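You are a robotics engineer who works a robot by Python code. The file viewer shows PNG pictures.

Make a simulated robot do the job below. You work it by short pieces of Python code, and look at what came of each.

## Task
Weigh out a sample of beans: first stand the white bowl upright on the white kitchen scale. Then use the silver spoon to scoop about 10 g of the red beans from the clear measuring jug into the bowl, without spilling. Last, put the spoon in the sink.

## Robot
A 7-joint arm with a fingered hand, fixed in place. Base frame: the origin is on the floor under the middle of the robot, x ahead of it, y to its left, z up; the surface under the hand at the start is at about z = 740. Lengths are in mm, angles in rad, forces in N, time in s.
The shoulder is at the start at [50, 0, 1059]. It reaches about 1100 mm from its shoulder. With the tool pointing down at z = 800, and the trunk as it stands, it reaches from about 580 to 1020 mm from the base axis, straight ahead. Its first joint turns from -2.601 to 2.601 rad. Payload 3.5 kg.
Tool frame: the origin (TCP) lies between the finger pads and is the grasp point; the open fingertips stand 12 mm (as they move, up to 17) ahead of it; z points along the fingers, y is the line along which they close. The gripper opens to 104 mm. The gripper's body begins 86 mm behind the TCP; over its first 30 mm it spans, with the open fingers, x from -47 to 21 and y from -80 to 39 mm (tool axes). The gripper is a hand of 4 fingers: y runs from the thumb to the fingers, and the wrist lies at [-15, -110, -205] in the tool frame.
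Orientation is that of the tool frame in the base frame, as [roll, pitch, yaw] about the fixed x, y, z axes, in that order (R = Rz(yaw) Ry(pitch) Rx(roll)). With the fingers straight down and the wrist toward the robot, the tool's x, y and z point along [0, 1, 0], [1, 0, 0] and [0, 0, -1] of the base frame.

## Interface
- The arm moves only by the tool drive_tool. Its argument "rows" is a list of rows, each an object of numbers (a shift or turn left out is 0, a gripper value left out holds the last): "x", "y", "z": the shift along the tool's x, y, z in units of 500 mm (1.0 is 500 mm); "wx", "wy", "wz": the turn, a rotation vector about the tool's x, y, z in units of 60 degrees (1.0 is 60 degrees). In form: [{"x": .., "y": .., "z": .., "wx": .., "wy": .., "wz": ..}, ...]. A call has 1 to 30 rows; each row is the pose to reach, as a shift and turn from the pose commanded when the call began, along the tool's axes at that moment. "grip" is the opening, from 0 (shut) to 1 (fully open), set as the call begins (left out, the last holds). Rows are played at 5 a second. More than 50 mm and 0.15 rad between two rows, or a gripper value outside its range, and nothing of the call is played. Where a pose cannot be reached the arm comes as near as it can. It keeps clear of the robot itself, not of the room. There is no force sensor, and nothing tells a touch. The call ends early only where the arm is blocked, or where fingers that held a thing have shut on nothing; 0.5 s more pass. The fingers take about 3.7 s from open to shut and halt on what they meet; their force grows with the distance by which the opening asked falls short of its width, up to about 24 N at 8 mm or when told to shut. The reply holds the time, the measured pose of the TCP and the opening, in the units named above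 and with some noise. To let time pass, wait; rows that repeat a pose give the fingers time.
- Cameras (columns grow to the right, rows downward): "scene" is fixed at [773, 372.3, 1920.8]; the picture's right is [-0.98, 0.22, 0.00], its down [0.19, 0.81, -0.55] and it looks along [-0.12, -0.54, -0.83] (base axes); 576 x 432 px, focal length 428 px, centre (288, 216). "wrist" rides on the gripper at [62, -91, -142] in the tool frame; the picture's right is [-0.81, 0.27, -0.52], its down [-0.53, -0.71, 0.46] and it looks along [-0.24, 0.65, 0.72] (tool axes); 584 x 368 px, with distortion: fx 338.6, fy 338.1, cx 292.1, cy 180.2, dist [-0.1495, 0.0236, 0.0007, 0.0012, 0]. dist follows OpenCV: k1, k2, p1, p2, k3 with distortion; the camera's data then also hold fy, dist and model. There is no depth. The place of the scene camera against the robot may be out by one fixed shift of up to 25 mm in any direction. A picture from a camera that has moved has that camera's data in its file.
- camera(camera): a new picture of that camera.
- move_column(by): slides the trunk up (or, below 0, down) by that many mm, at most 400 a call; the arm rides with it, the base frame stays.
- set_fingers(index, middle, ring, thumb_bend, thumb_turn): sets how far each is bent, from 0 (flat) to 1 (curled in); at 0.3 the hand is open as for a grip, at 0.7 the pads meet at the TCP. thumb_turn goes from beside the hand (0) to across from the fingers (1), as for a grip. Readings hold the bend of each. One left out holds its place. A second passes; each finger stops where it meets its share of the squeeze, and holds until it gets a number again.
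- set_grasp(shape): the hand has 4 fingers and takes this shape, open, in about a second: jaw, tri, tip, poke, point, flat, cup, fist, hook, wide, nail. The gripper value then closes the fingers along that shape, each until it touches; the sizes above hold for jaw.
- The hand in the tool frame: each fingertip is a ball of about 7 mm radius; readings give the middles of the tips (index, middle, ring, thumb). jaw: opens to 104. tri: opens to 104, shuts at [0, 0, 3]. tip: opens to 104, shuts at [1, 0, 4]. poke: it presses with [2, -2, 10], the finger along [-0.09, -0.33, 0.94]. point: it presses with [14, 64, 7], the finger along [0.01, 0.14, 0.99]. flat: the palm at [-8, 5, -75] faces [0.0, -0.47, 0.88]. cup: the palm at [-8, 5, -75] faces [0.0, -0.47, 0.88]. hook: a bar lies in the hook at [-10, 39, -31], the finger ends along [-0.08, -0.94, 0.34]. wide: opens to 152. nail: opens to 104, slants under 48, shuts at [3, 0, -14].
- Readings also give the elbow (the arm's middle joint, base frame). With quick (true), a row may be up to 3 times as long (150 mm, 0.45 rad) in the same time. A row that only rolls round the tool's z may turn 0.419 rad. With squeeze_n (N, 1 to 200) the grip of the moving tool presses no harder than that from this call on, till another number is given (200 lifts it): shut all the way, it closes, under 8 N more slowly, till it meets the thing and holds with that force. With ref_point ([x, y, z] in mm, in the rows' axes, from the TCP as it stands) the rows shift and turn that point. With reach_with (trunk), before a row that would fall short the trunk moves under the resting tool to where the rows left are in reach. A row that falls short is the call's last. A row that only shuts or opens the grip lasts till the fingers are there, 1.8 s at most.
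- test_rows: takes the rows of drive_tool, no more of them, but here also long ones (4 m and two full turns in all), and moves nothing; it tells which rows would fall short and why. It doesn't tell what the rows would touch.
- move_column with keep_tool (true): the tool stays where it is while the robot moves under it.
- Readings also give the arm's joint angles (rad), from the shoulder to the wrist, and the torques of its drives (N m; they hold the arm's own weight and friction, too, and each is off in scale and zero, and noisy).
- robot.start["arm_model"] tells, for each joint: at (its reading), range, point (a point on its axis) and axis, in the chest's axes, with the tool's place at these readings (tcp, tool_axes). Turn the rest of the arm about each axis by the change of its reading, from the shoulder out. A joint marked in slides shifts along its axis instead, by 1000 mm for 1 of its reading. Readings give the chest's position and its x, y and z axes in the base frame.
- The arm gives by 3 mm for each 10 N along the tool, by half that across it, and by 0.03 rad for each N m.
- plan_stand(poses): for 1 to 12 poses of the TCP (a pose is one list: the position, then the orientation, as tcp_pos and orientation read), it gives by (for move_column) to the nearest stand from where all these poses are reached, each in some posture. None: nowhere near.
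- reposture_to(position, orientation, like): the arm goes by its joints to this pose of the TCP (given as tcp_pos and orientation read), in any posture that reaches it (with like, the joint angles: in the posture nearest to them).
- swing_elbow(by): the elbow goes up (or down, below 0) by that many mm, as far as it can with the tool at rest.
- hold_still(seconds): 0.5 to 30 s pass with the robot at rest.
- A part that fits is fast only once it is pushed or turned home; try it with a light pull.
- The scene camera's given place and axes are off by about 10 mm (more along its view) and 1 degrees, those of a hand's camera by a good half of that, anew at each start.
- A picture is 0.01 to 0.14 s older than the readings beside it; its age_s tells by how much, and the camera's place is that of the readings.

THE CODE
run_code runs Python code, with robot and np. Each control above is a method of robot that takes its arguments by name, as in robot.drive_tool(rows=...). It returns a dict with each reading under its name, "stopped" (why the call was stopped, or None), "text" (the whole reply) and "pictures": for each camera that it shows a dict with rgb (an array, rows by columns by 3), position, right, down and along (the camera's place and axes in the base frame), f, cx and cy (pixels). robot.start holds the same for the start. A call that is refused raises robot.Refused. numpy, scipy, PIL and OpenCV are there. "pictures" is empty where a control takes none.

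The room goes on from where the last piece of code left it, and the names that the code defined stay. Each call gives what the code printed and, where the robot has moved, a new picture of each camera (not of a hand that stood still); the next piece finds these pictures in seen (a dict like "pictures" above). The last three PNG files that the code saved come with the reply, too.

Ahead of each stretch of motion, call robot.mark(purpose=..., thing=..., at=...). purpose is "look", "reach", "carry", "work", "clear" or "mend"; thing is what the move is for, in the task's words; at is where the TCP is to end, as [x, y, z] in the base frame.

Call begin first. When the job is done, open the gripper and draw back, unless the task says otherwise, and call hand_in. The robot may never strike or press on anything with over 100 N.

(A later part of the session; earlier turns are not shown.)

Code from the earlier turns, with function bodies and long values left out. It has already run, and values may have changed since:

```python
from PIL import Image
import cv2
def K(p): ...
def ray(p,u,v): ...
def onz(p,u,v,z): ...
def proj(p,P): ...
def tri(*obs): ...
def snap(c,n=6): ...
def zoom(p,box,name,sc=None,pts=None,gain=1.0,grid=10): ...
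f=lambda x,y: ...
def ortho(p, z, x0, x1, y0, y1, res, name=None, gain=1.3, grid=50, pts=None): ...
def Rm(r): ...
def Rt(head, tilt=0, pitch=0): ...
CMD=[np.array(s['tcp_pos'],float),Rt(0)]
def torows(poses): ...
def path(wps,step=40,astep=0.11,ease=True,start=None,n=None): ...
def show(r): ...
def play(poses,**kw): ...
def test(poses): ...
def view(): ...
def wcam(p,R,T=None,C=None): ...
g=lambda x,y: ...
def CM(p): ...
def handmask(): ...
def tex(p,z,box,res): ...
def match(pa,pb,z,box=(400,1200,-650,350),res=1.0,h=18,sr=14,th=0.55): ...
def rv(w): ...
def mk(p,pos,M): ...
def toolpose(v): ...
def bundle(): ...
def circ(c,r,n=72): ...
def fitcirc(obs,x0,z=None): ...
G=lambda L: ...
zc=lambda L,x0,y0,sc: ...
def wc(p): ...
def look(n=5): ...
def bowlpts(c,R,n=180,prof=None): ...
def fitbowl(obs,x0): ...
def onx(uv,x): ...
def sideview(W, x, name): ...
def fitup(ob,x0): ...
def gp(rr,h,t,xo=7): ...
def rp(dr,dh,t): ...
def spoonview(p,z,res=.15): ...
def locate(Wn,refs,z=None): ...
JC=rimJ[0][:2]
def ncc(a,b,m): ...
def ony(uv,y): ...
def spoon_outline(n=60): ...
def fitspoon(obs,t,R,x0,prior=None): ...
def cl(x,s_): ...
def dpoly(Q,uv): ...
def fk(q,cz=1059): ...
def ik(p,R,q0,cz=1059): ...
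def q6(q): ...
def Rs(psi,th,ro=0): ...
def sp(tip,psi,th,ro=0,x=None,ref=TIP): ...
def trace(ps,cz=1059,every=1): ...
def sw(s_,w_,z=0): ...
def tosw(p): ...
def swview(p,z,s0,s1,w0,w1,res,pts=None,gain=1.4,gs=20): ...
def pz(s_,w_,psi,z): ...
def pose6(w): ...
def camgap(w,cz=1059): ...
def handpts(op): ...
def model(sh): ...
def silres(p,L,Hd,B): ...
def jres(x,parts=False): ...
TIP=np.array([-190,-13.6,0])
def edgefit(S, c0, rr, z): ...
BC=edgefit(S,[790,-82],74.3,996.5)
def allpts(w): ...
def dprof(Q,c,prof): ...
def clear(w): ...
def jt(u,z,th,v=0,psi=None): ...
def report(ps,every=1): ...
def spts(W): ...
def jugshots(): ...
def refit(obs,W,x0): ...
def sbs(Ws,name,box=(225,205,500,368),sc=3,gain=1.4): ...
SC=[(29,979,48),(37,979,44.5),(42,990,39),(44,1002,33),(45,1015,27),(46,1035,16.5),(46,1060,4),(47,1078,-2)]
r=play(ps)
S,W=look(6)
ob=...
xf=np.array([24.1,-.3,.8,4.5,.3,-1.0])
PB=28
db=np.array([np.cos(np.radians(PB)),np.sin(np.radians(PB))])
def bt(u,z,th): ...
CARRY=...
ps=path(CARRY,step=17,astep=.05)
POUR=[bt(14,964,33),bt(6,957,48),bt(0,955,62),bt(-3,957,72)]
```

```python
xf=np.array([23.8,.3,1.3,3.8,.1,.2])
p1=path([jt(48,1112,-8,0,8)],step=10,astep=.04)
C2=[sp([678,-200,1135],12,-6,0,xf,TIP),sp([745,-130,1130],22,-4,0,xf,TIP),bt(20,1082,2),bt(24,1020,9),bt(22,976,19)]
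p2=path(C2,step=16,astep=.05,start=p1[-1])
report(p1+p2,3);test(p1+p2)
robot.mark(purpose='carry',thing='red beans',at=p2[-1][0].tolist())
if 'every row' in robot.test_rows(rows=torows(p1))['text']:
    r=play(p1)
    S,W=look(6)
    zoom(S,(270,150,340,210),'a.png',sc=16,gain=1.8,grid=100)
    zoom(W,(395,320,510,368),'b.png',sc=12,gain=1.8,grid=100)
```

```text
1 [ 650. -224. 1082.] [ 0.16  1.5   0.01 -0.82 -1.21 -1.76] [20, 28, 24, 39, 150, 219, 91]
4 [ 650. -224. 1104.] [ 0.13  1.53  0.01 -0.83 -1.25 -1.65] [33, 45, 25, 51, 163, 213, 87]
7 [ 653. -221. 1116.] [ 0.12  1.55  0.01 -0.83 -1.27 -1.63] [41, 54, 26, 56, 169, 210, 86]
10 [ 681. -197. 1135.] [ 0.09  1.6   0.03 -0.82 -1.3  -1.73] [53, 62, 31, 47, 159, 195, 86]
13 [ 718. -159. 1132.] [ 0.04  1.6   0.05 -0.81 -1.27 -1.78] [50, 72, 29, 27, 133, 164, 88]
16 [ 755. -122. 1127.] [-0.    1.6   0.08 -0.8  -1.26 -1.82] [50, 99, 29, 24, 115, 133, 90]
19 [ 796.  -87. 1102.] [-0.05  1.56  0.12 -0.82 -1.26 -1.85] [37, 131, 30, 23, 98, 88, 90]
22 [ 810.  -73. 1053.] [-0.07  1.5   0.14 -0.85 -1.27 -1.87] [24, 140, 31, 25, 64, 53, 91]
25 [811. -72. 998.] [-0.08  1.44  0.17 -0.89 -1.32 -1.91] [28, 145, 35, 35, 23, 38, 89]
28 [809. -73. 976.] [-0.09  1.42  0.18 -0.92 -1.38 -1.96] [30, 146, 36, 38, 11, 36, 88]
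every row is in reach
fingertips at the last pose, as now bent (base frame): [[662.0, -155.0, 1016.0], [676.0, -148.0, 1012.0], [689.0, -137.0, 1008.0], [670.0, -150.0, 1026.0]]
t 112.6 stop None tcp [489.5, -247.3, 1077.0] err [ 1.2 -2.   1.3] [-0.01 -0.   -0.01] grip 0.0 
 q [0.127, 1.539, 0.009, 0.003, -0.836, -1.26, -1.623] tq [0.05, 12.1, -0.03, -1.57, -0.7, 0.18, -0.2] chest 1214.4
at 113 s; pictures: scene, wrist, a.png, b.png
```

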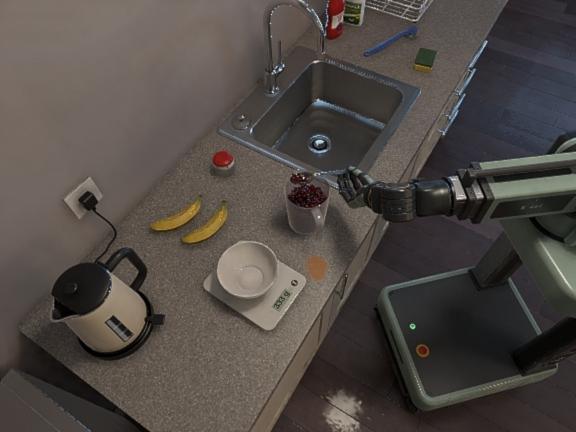

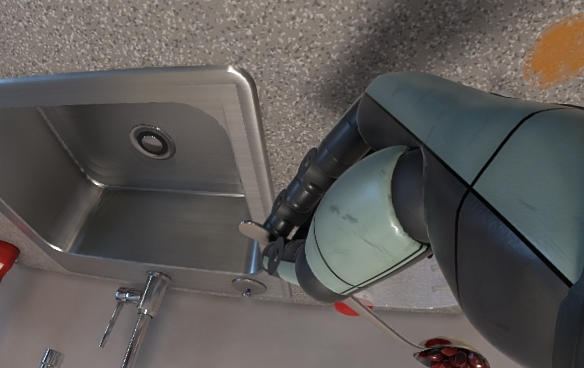

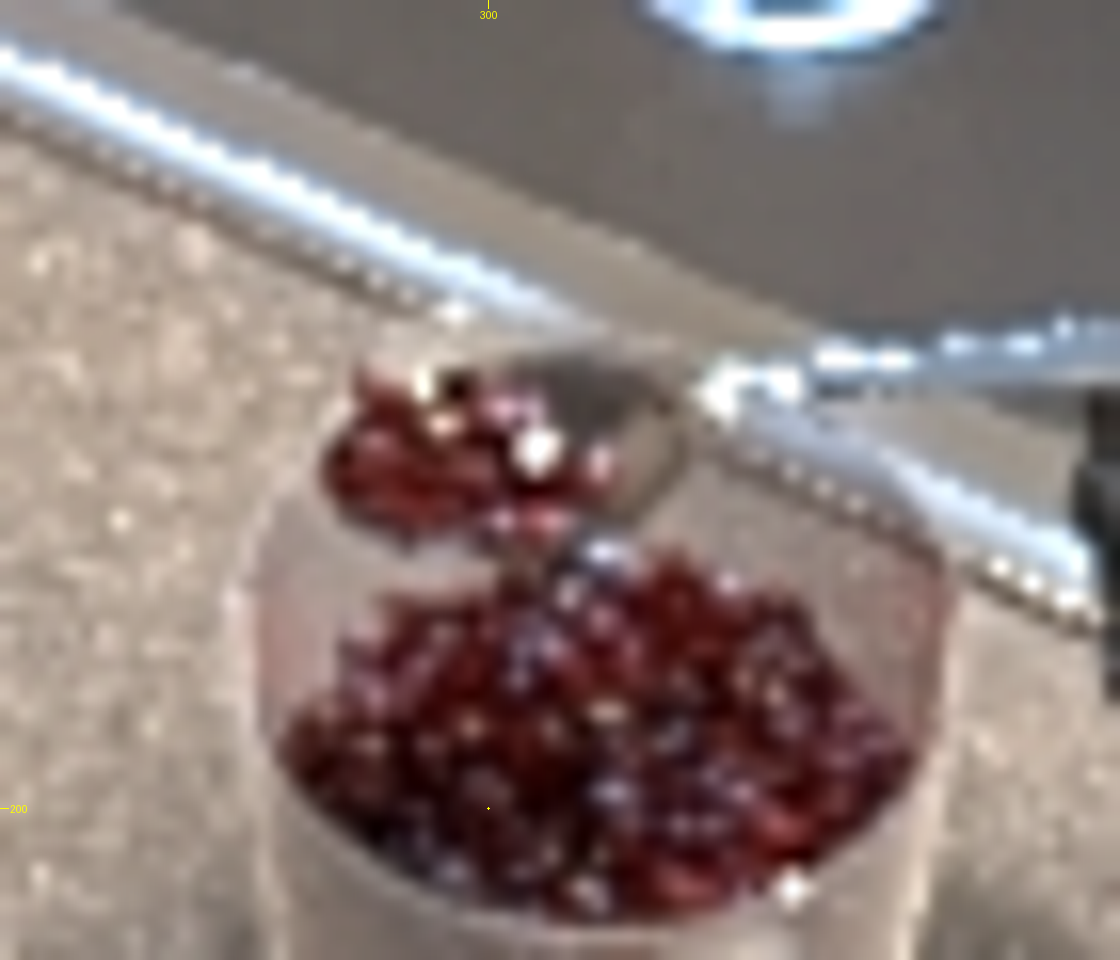

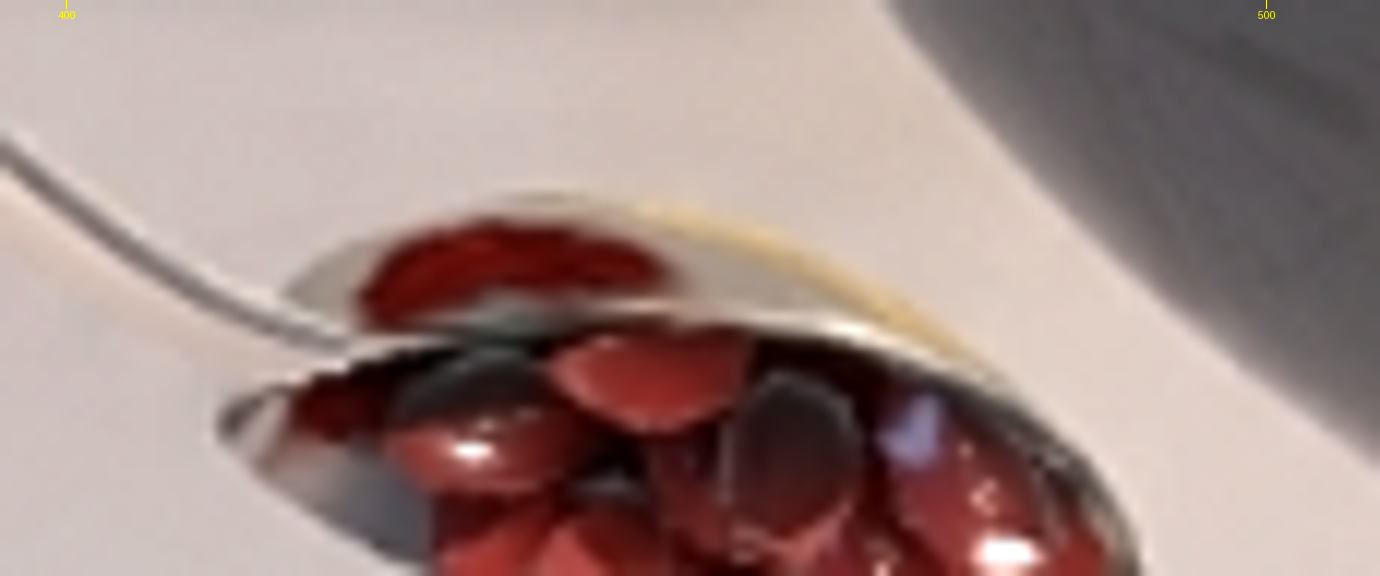

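```python
def disp(S,name='a.png'):
    a=swview(S,929,70,160,40,100,.08,gain=1.25,gs=1000)
    b=np.array(Image.fromarray(np.clip(S['rgb']*1.25,0,255).astype('u1')).crop((210,232,285,307)).resize((750,750),Image.BICUBIC))
    Image.fromarray(np.hstack([a[:750],b])).save(name)
r=play(p2)
robot.mark(purpose='work',thing='red beans',at=bt(-3,957,72)[0].tolist())
r=play(path([bt(15,963,32),bt(9,957,44)],step=10,astep=.06))
S,W=look(8);disp(S)
zoom(W,(330,250,530,368),'b.png',sc=7,gain=1.4,grid=100)
```

```text
t 117.3 stop None tcp [665.2, -149.2, 1018.9] err [-0.5 -1.4  1.4] [ 0.02 -0.28  0.21] grip 0.0 
 q [-0.086, 1.426, 0.093, 0.087, -0.915, -1.377, -1.965] tq [-0.03, 16.43, -4.64, -4.86, -0.81, -0.13, -0.26] chest 1214.4
t 120.3 stop None tcp [682.8, -139.9, 1064.0] err [-0.3 -1.3  1.1] [0.25 0.02 0.14] grip 0.0 
 q [-0.127, 1.456, 0.12, 0.115, -1.065, -1.67, -2.292] tq [0.68, 17.81, -3.39, -4.23, -0.86, -0.19, -0.19] chest 1214.4
at 121 s; pictures: scene, wrist, a.png, b.png
```

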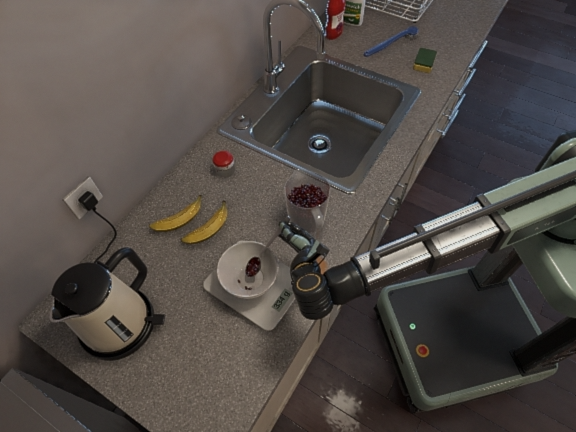

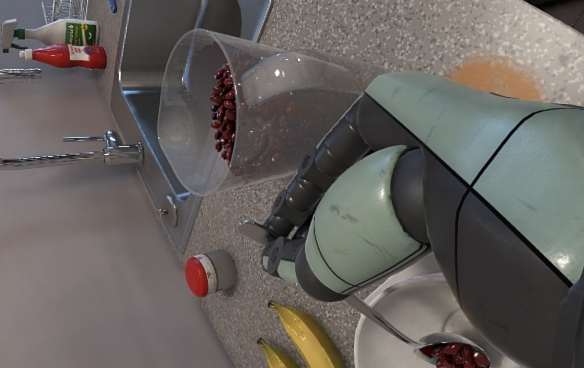

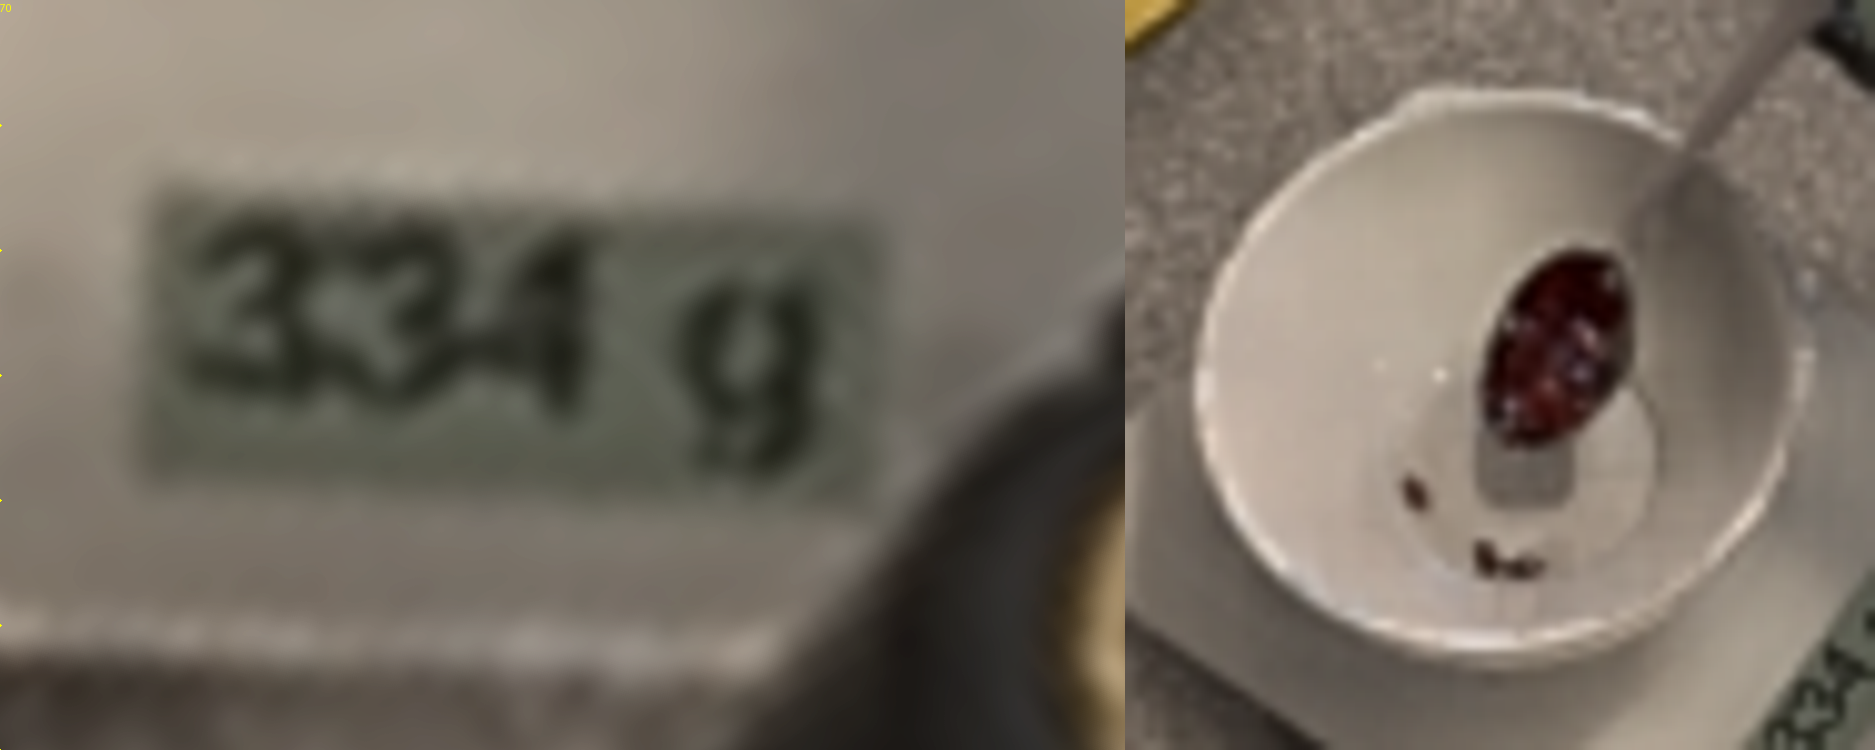

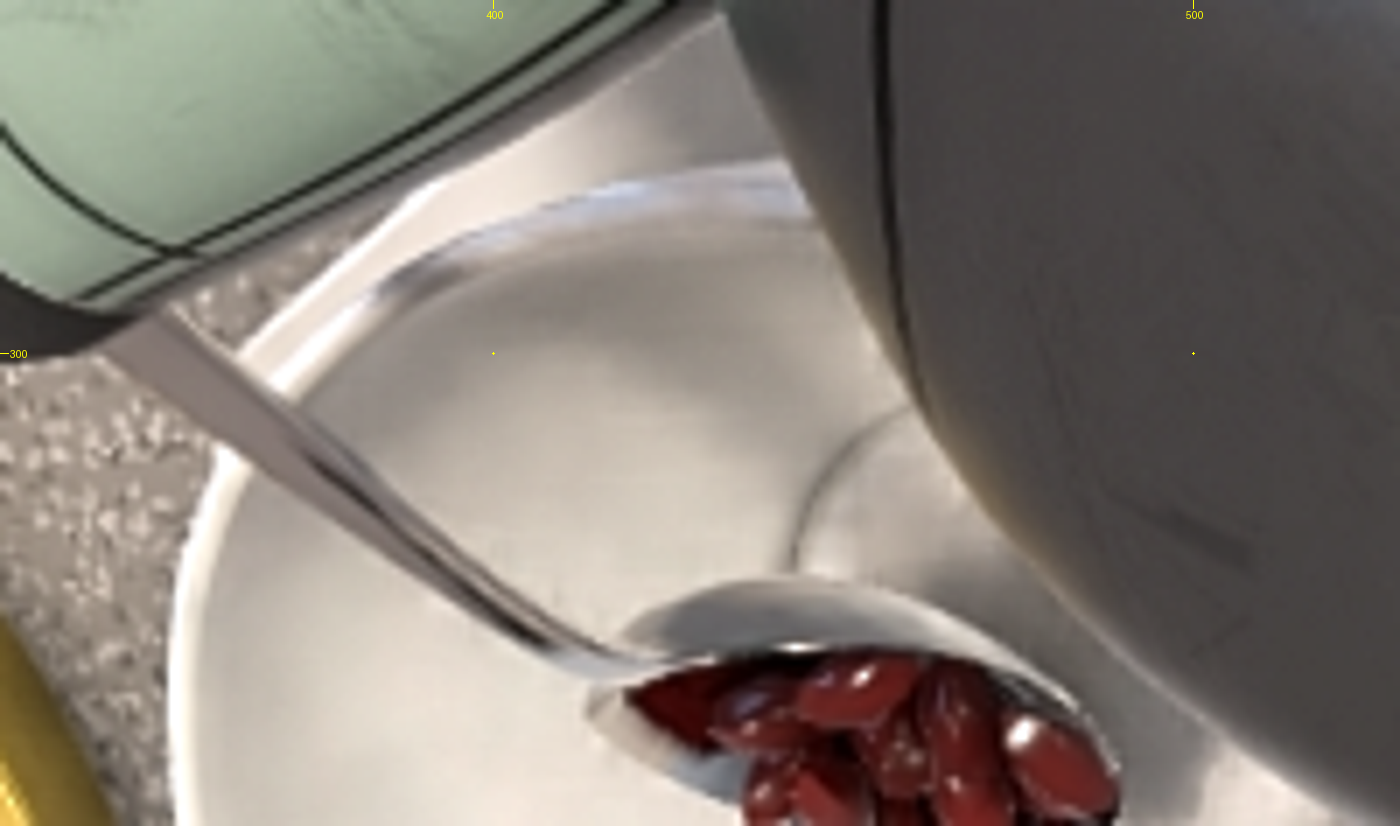

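```python
r=play(path([bt(2,956,60),bt(-3,960,74)],step=14,astep=.07))
S,W=look(8);disp(S)
zoom(W,(330,250,530,368),'b.png',sc=7,gain=1.4,grid=100)
```

```text
t 122.9 stop None tcp [734.1, -113.4, 1117.2] err [-0.4 -2.2  1.1] [-0.06  0.11 -0.05] grip 0.0 
 q [-0.168, 1.463, 0.161, 0.155, -1.339, -1.915, -2.749] tq [0.37, 19.86, -2.98, -3.64, -0.98, -0.38, -0.29] chest 1214.4
at 123 s; pictures: scene, wrist, a.png, b.png
```

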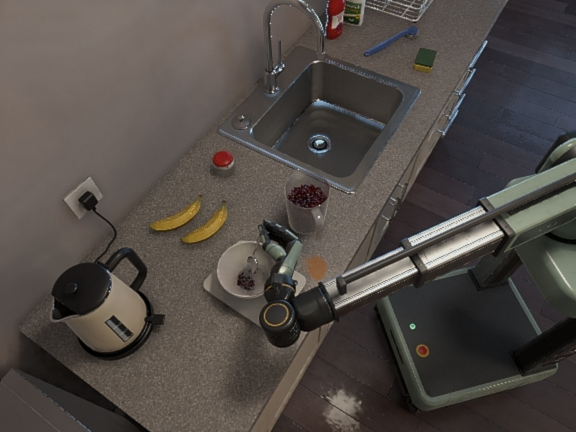

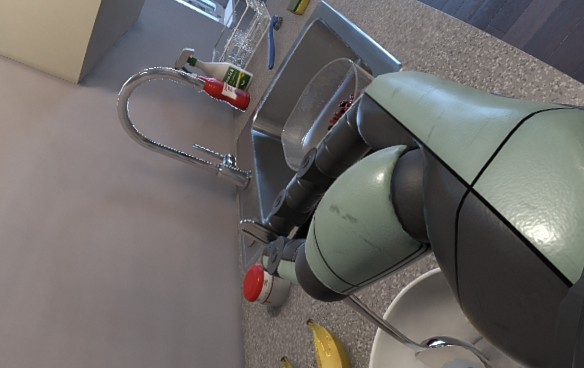

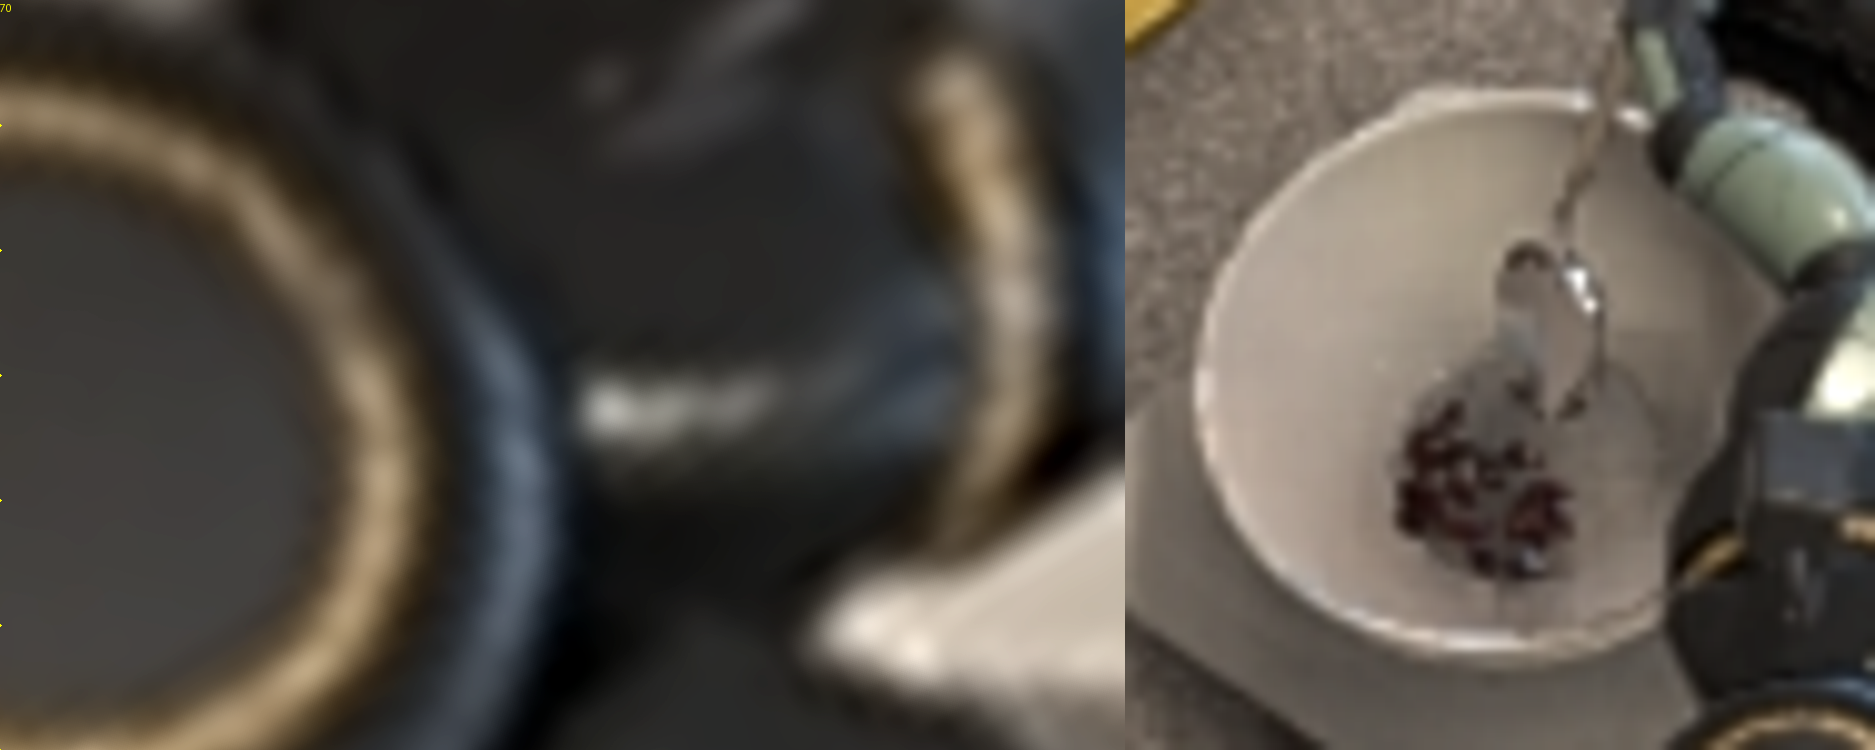

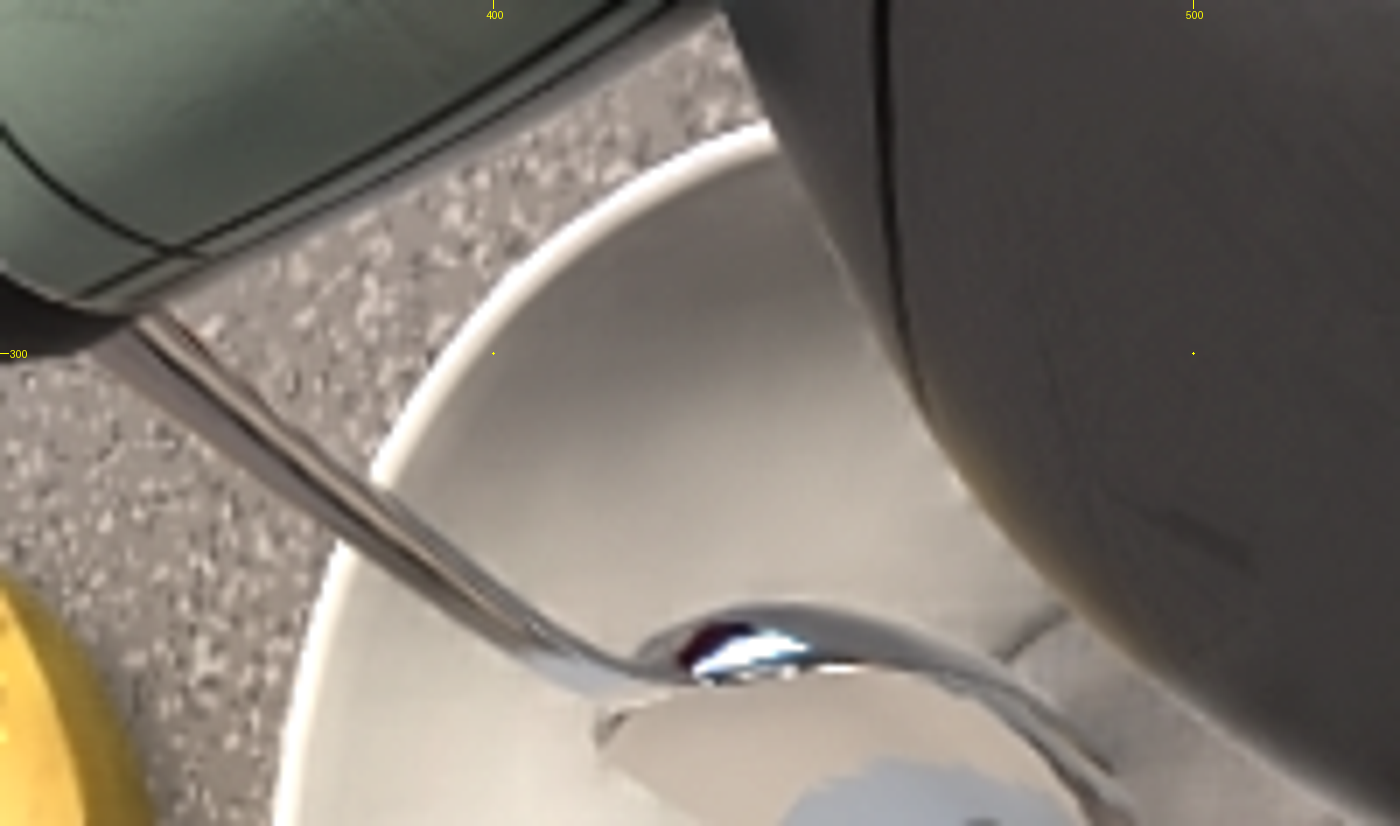

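```python
ps=path([bt(-12,1020,68),sp([715,-140,1075],22,58,0,xf,TIP),sp([660,-192,1085],17,53,0,xf,TIP)],step=28,astep=.1)
report(ps,2);test(ps)
robot.mark(purpose='reach',thing='red beans',at=jt(-10,1015,57)[0].tolist())
r=play(ps)
S,W=look(10);disp(S)
zoom(S,(180,150,380,350),'b.png',sc=6,gain=1.4,grid=1000)
```

```text
1 [785. -86. 991.] [-0.17  1.51  0.3  -1.32 -1.91 -2.75] [140, 152, 124, 118, 49, 104, 97]
3 [ 773.  -94. 1032.] [-0.15  1.57  0.28 -1.29 -1.91 -2.73] [138, 133, 126, 120, 60, 142, 97]
5 [ 744. -117. 1060.] [-0.12  1.62  0.24 -1.26 -1.91 -2.7 ] [113, 101, 120, 115, 65, 175, 96]
7 [ 711. -144. 1076.] [-0.08  1.65  0.2  -1.22 -1.91 -2.66] [90, 69, 115, 92, 83, 203, 95]
9 [ 678. -174. 1082.] [-0.03  1.67  0.17 -1.19 -1.9  -2.62] [79, 42, 112, 65, 110, 227, 94]
11 [ 660. -192. 1085.] [ 0.01  1.67  0.15 -1.18 -1.89 -2.6 ] [83, 33, 112, 56, 130, 240, 94]
every row is in reach
fingertips at the last pose, as now bent (base frame): [[548.0, -230.0, 1212.0], [559.0, -227.0, 1200.0], [568.0, -220.0, 1188.0], [561.0, -225.0, 1215.0]]
t 125.9 stop None tcp [552.4, -225.1, 1209.6] err [-1.4 -2.  -0.1] [0.22 0.24 0.1 ] grip 0.0 
 q [0.009, 1.674, 0.079, 0.073, -1.183, -1.883, -2.606] tq [0.33, 15.35, 4.88, 2.22, -0.9, -0.19, -0.21] chest 1214.4
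at 126 s; pictures: scene, wrist, a.png, b.png
```

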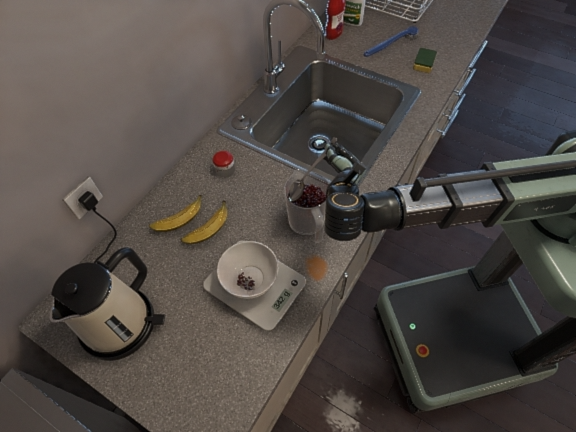

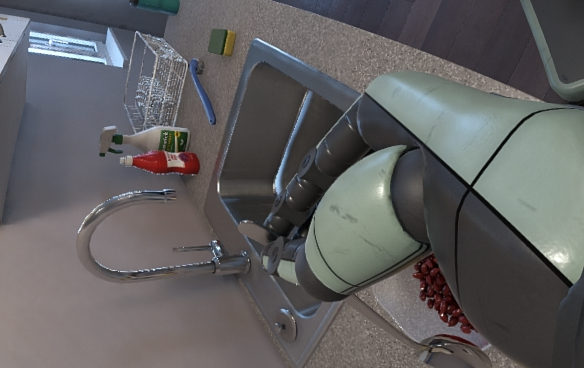

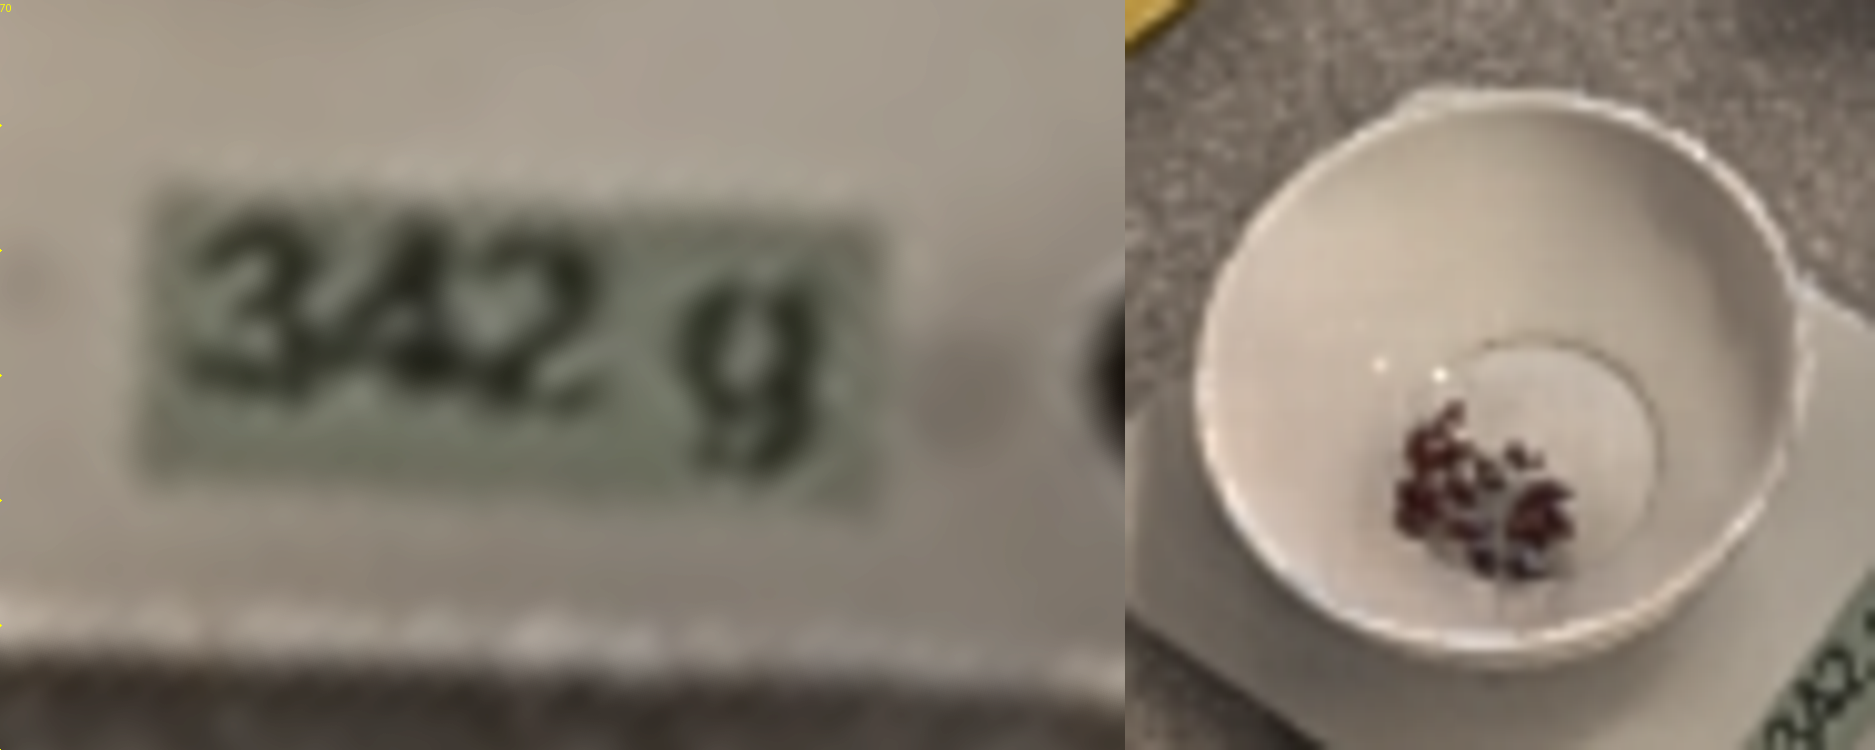

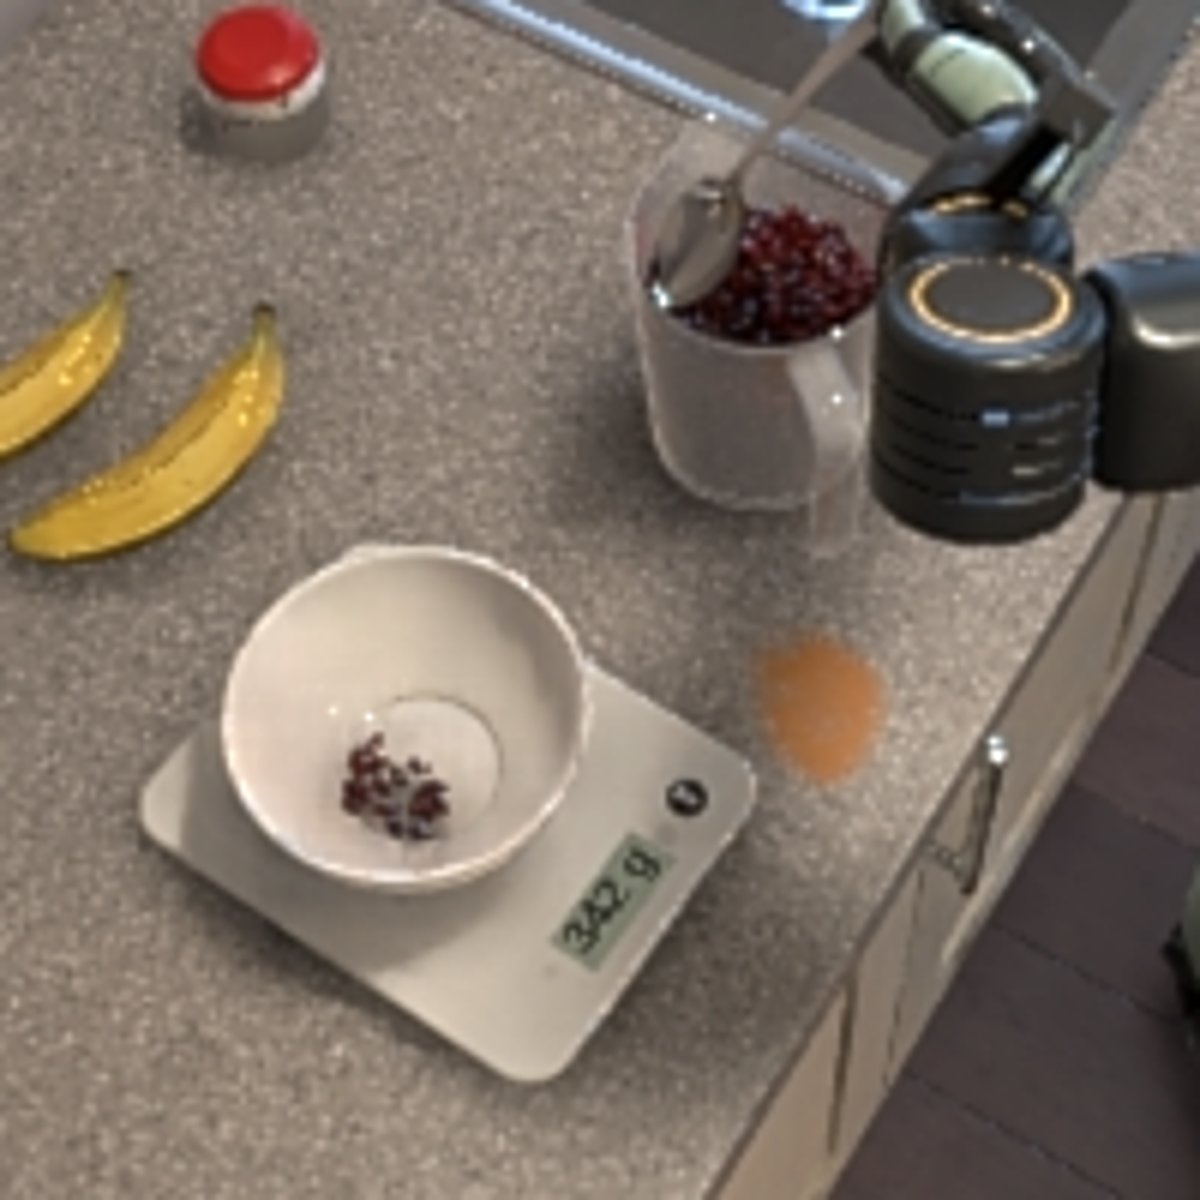

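```python
Wq=W
xf=np.array([23.9,.5,1.2,4.2,.1,1.5])
ps=path([jt(18,1072,50,8),jt(4,1045,48),jt(6,1030,46)],step=20,astep=.08)
report(ps,1)
robot.mark(purpose='reach',thing='red beans',at=ps[-1][0].tolist())
r=play(ps)
S,W=look(6);jugshots()
box=(JC[0]-60,JC[0]+60,JC[1]-60,JC[1]+60);out=[]
for z in range(994,1034,2):
    I=[ortho(p,z,*box,.5).astype('f4') for p in(Wq,W,S)]
    red=[cv2.erode((cv2.GaussianBlur(a[...,0]-1.6*a[...,1],(0,0),3)>3).astype('u1'),np.ones((9,9),'u1'))>0 for a in I]
    hp=[cv2.GaussianBlur(a[...,0]-a[...,1],(0,0),2)-cv2.GaussianBlur(a[...,0]-a[...,1],(0,0),10) for a in I]
    m=red[0]&red[1];m2=red[2]&red[1]
    print(z,m.sum(),round(float(ncc(hp[0],hp[1],m)),2) if m.sum()>50 else '-',round(float(ncc(hp[2],hp[1],m2)),2) if m2.sum()>50 else '-',end=' | ')
```

```text
0 [ 656. -195. 1088.] [ 0.01  1.68  0.15 -1.18 -1.89 -2.6 ] [86, 34, 112, 56, 135, 244, 94]
1 [ 644. -203. 1086.] [ 0.03  1.67  0.14 -1.17 -1.88 -2.6 ] [88, 31, 111, 50, 145, 250, 94]
2 [ 630. -213. 1080.] [ 0.05  1.67  0.12 -1.16 -1.88 -2.58] [84, 33, 108, 43, 156, 254, 93]
3 [ 619. -223. 1073.] [ 0.07  1.65  0.11 -1.15 -1.87 -2.56] [74, 39, 103, 39, 164, 255, 93]
4 [ 611. -230. 1061.] [ 0.08  1.63  0.1  -1.14 -1.84 -2.53] [60, 41, 95, 36, 169, 252, 93]
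5 [ 607. -235. 1046.] [ 0.1   1.6   0.09 -1.12 -1.81 -2.49] [42, 27, 84, 33, 170, 244, 92]
6 [ 608. -234. 1035.] [ 0.1   1.58  0.09 -1.1  -1.78 -2.45] [32, 22, 74, 32, 166, 237, 91]
7 [ 609. -234. 1030.] [ 0.1   1.57  0.09 -1.1  -1.77 -2.43] [28, 22, 70, 31, 164, 234, 91]
t 128.0 stop None tcp [487.5, -263.5, 1140.9] err [ 0.4 -0.3  0.9] [-0.09  0.05 -0.23] grip 0.0 
 q [0.099, 1.569, 0.049, 0.044, -1.098, -1.777, -2.438] tq [-0.01, 13.51, 0.91, -0.79, -0.78, -0.19, -0.25] chest 1214.4
994 0 - - | 996 0 - - | 998 0 - - | 1000 0 - - | 1002 0 - - | 1004 0 - - | 1006 0 - - | 1008 0 - -0.88 | 1010 0 - -0.78 | 1012 0 - -0.46 | 1014 0 - -0.25 | 1016 0 - 0.04 | 1018 0 - -0.07 | 1020 0 - 0.03 | 1022 0 - - | 1024 0 - - | 1026 0 - - | 1028 0 - - | 1030 0 - - | 1032 0 - - |
at 128 s; pictures: scene, wrist, b.png, c.png
```

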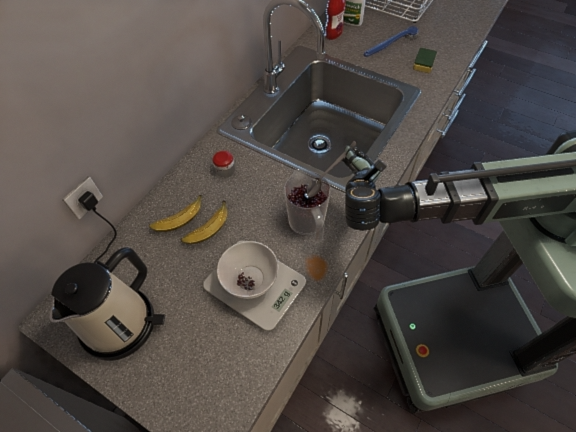

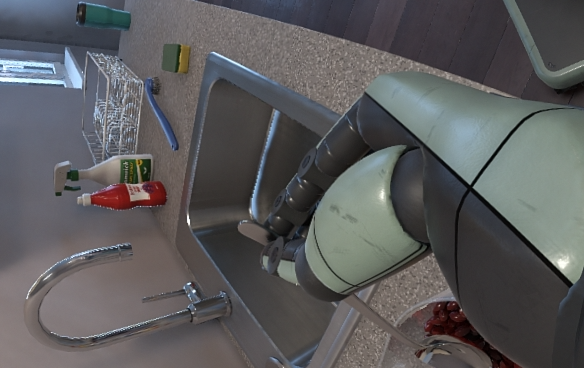

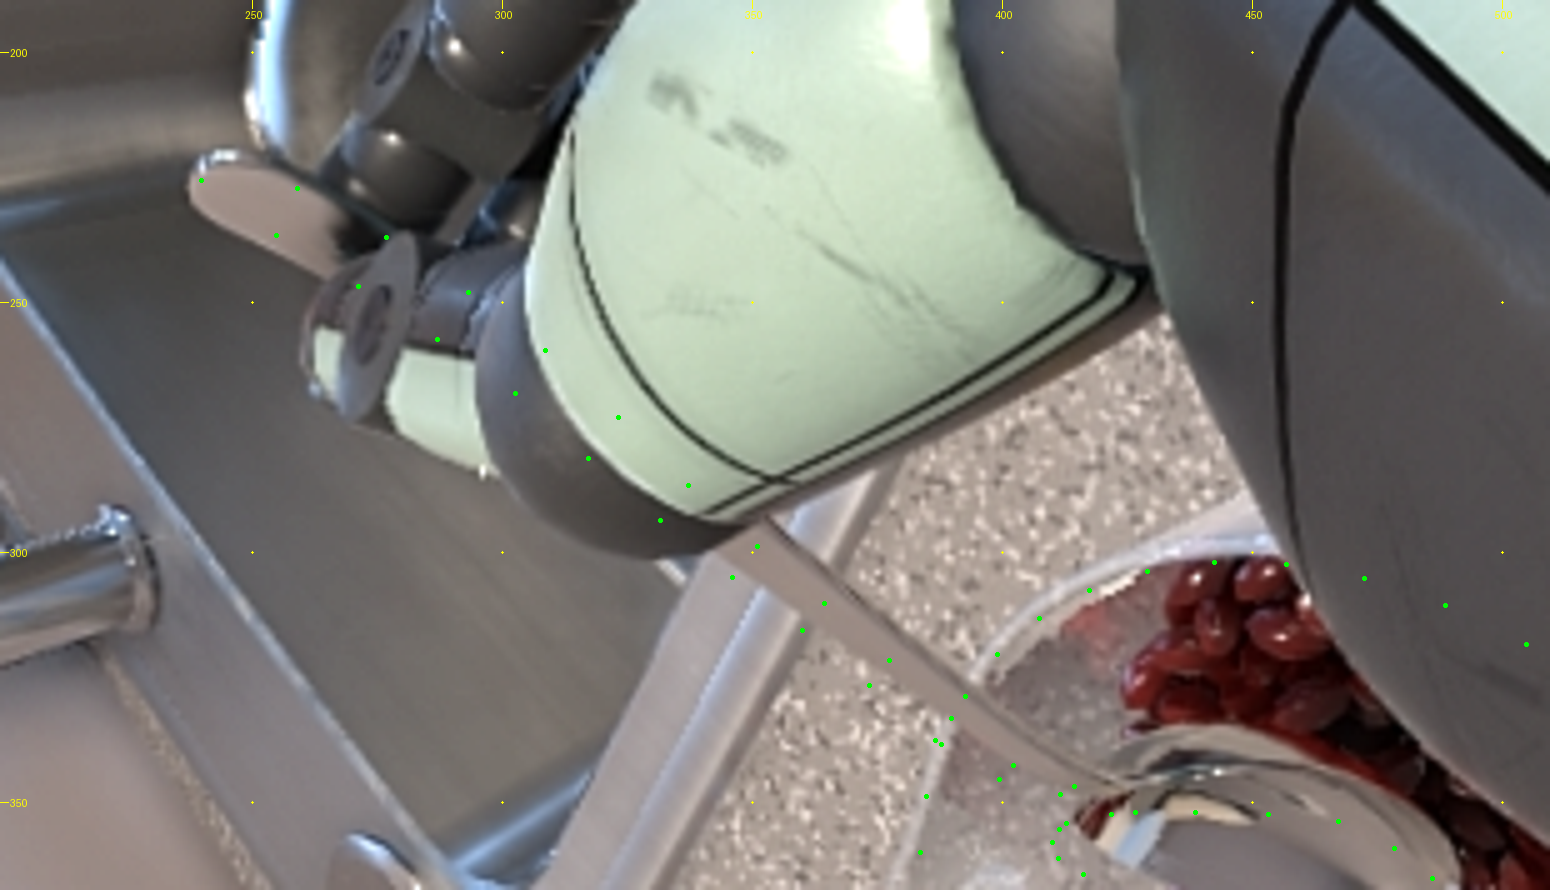

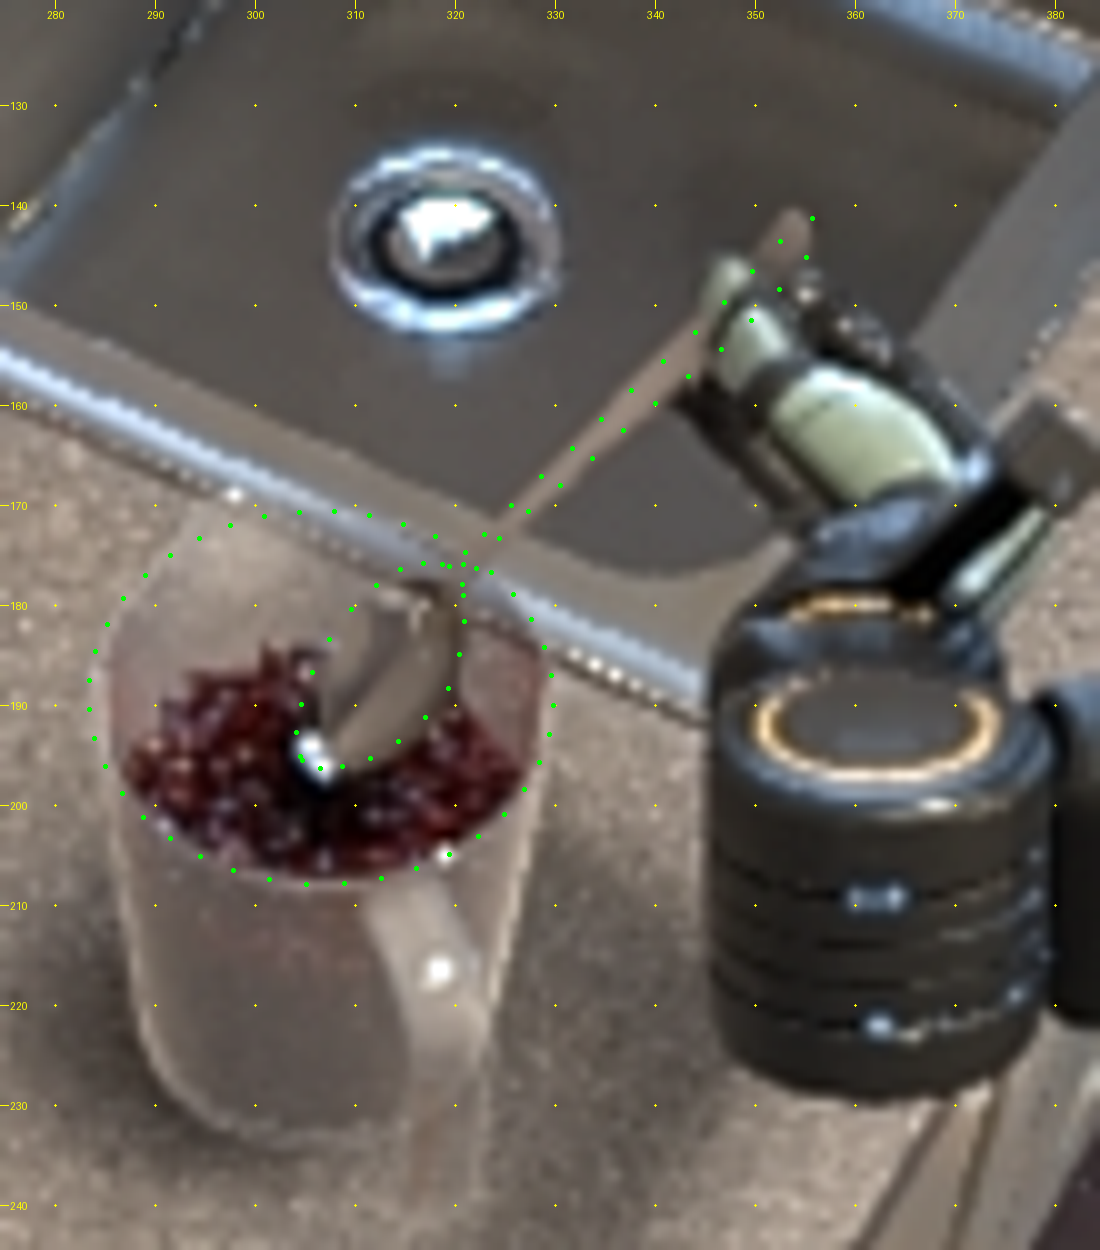

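```python
print(xf, TIP, CMD)
S,W=look(2)
from PIL import Image
Image.fromarray(S['rgb'].astype(np.uint8)).resize((1152,864),Image.LANCZOS).save('s.png')
Image.fromarray(W['rgb'].astype(np.uint8)).resize((1168,736),Image.LANCZOS).save('w.png')
```

```text
[23.9  0.5  1.2  4.2  0.1  1.5] [-190.   -13.6    0. ] [array([ 487.136, -263.222, 1140.006]), array([[-0.655, -0.731,  0.191],
       [-0.166, -0.107, -0.98 ],
       [ 0.737, -0.674, -0.051]])]
at 128 s; pictures: s.png, w.png
```

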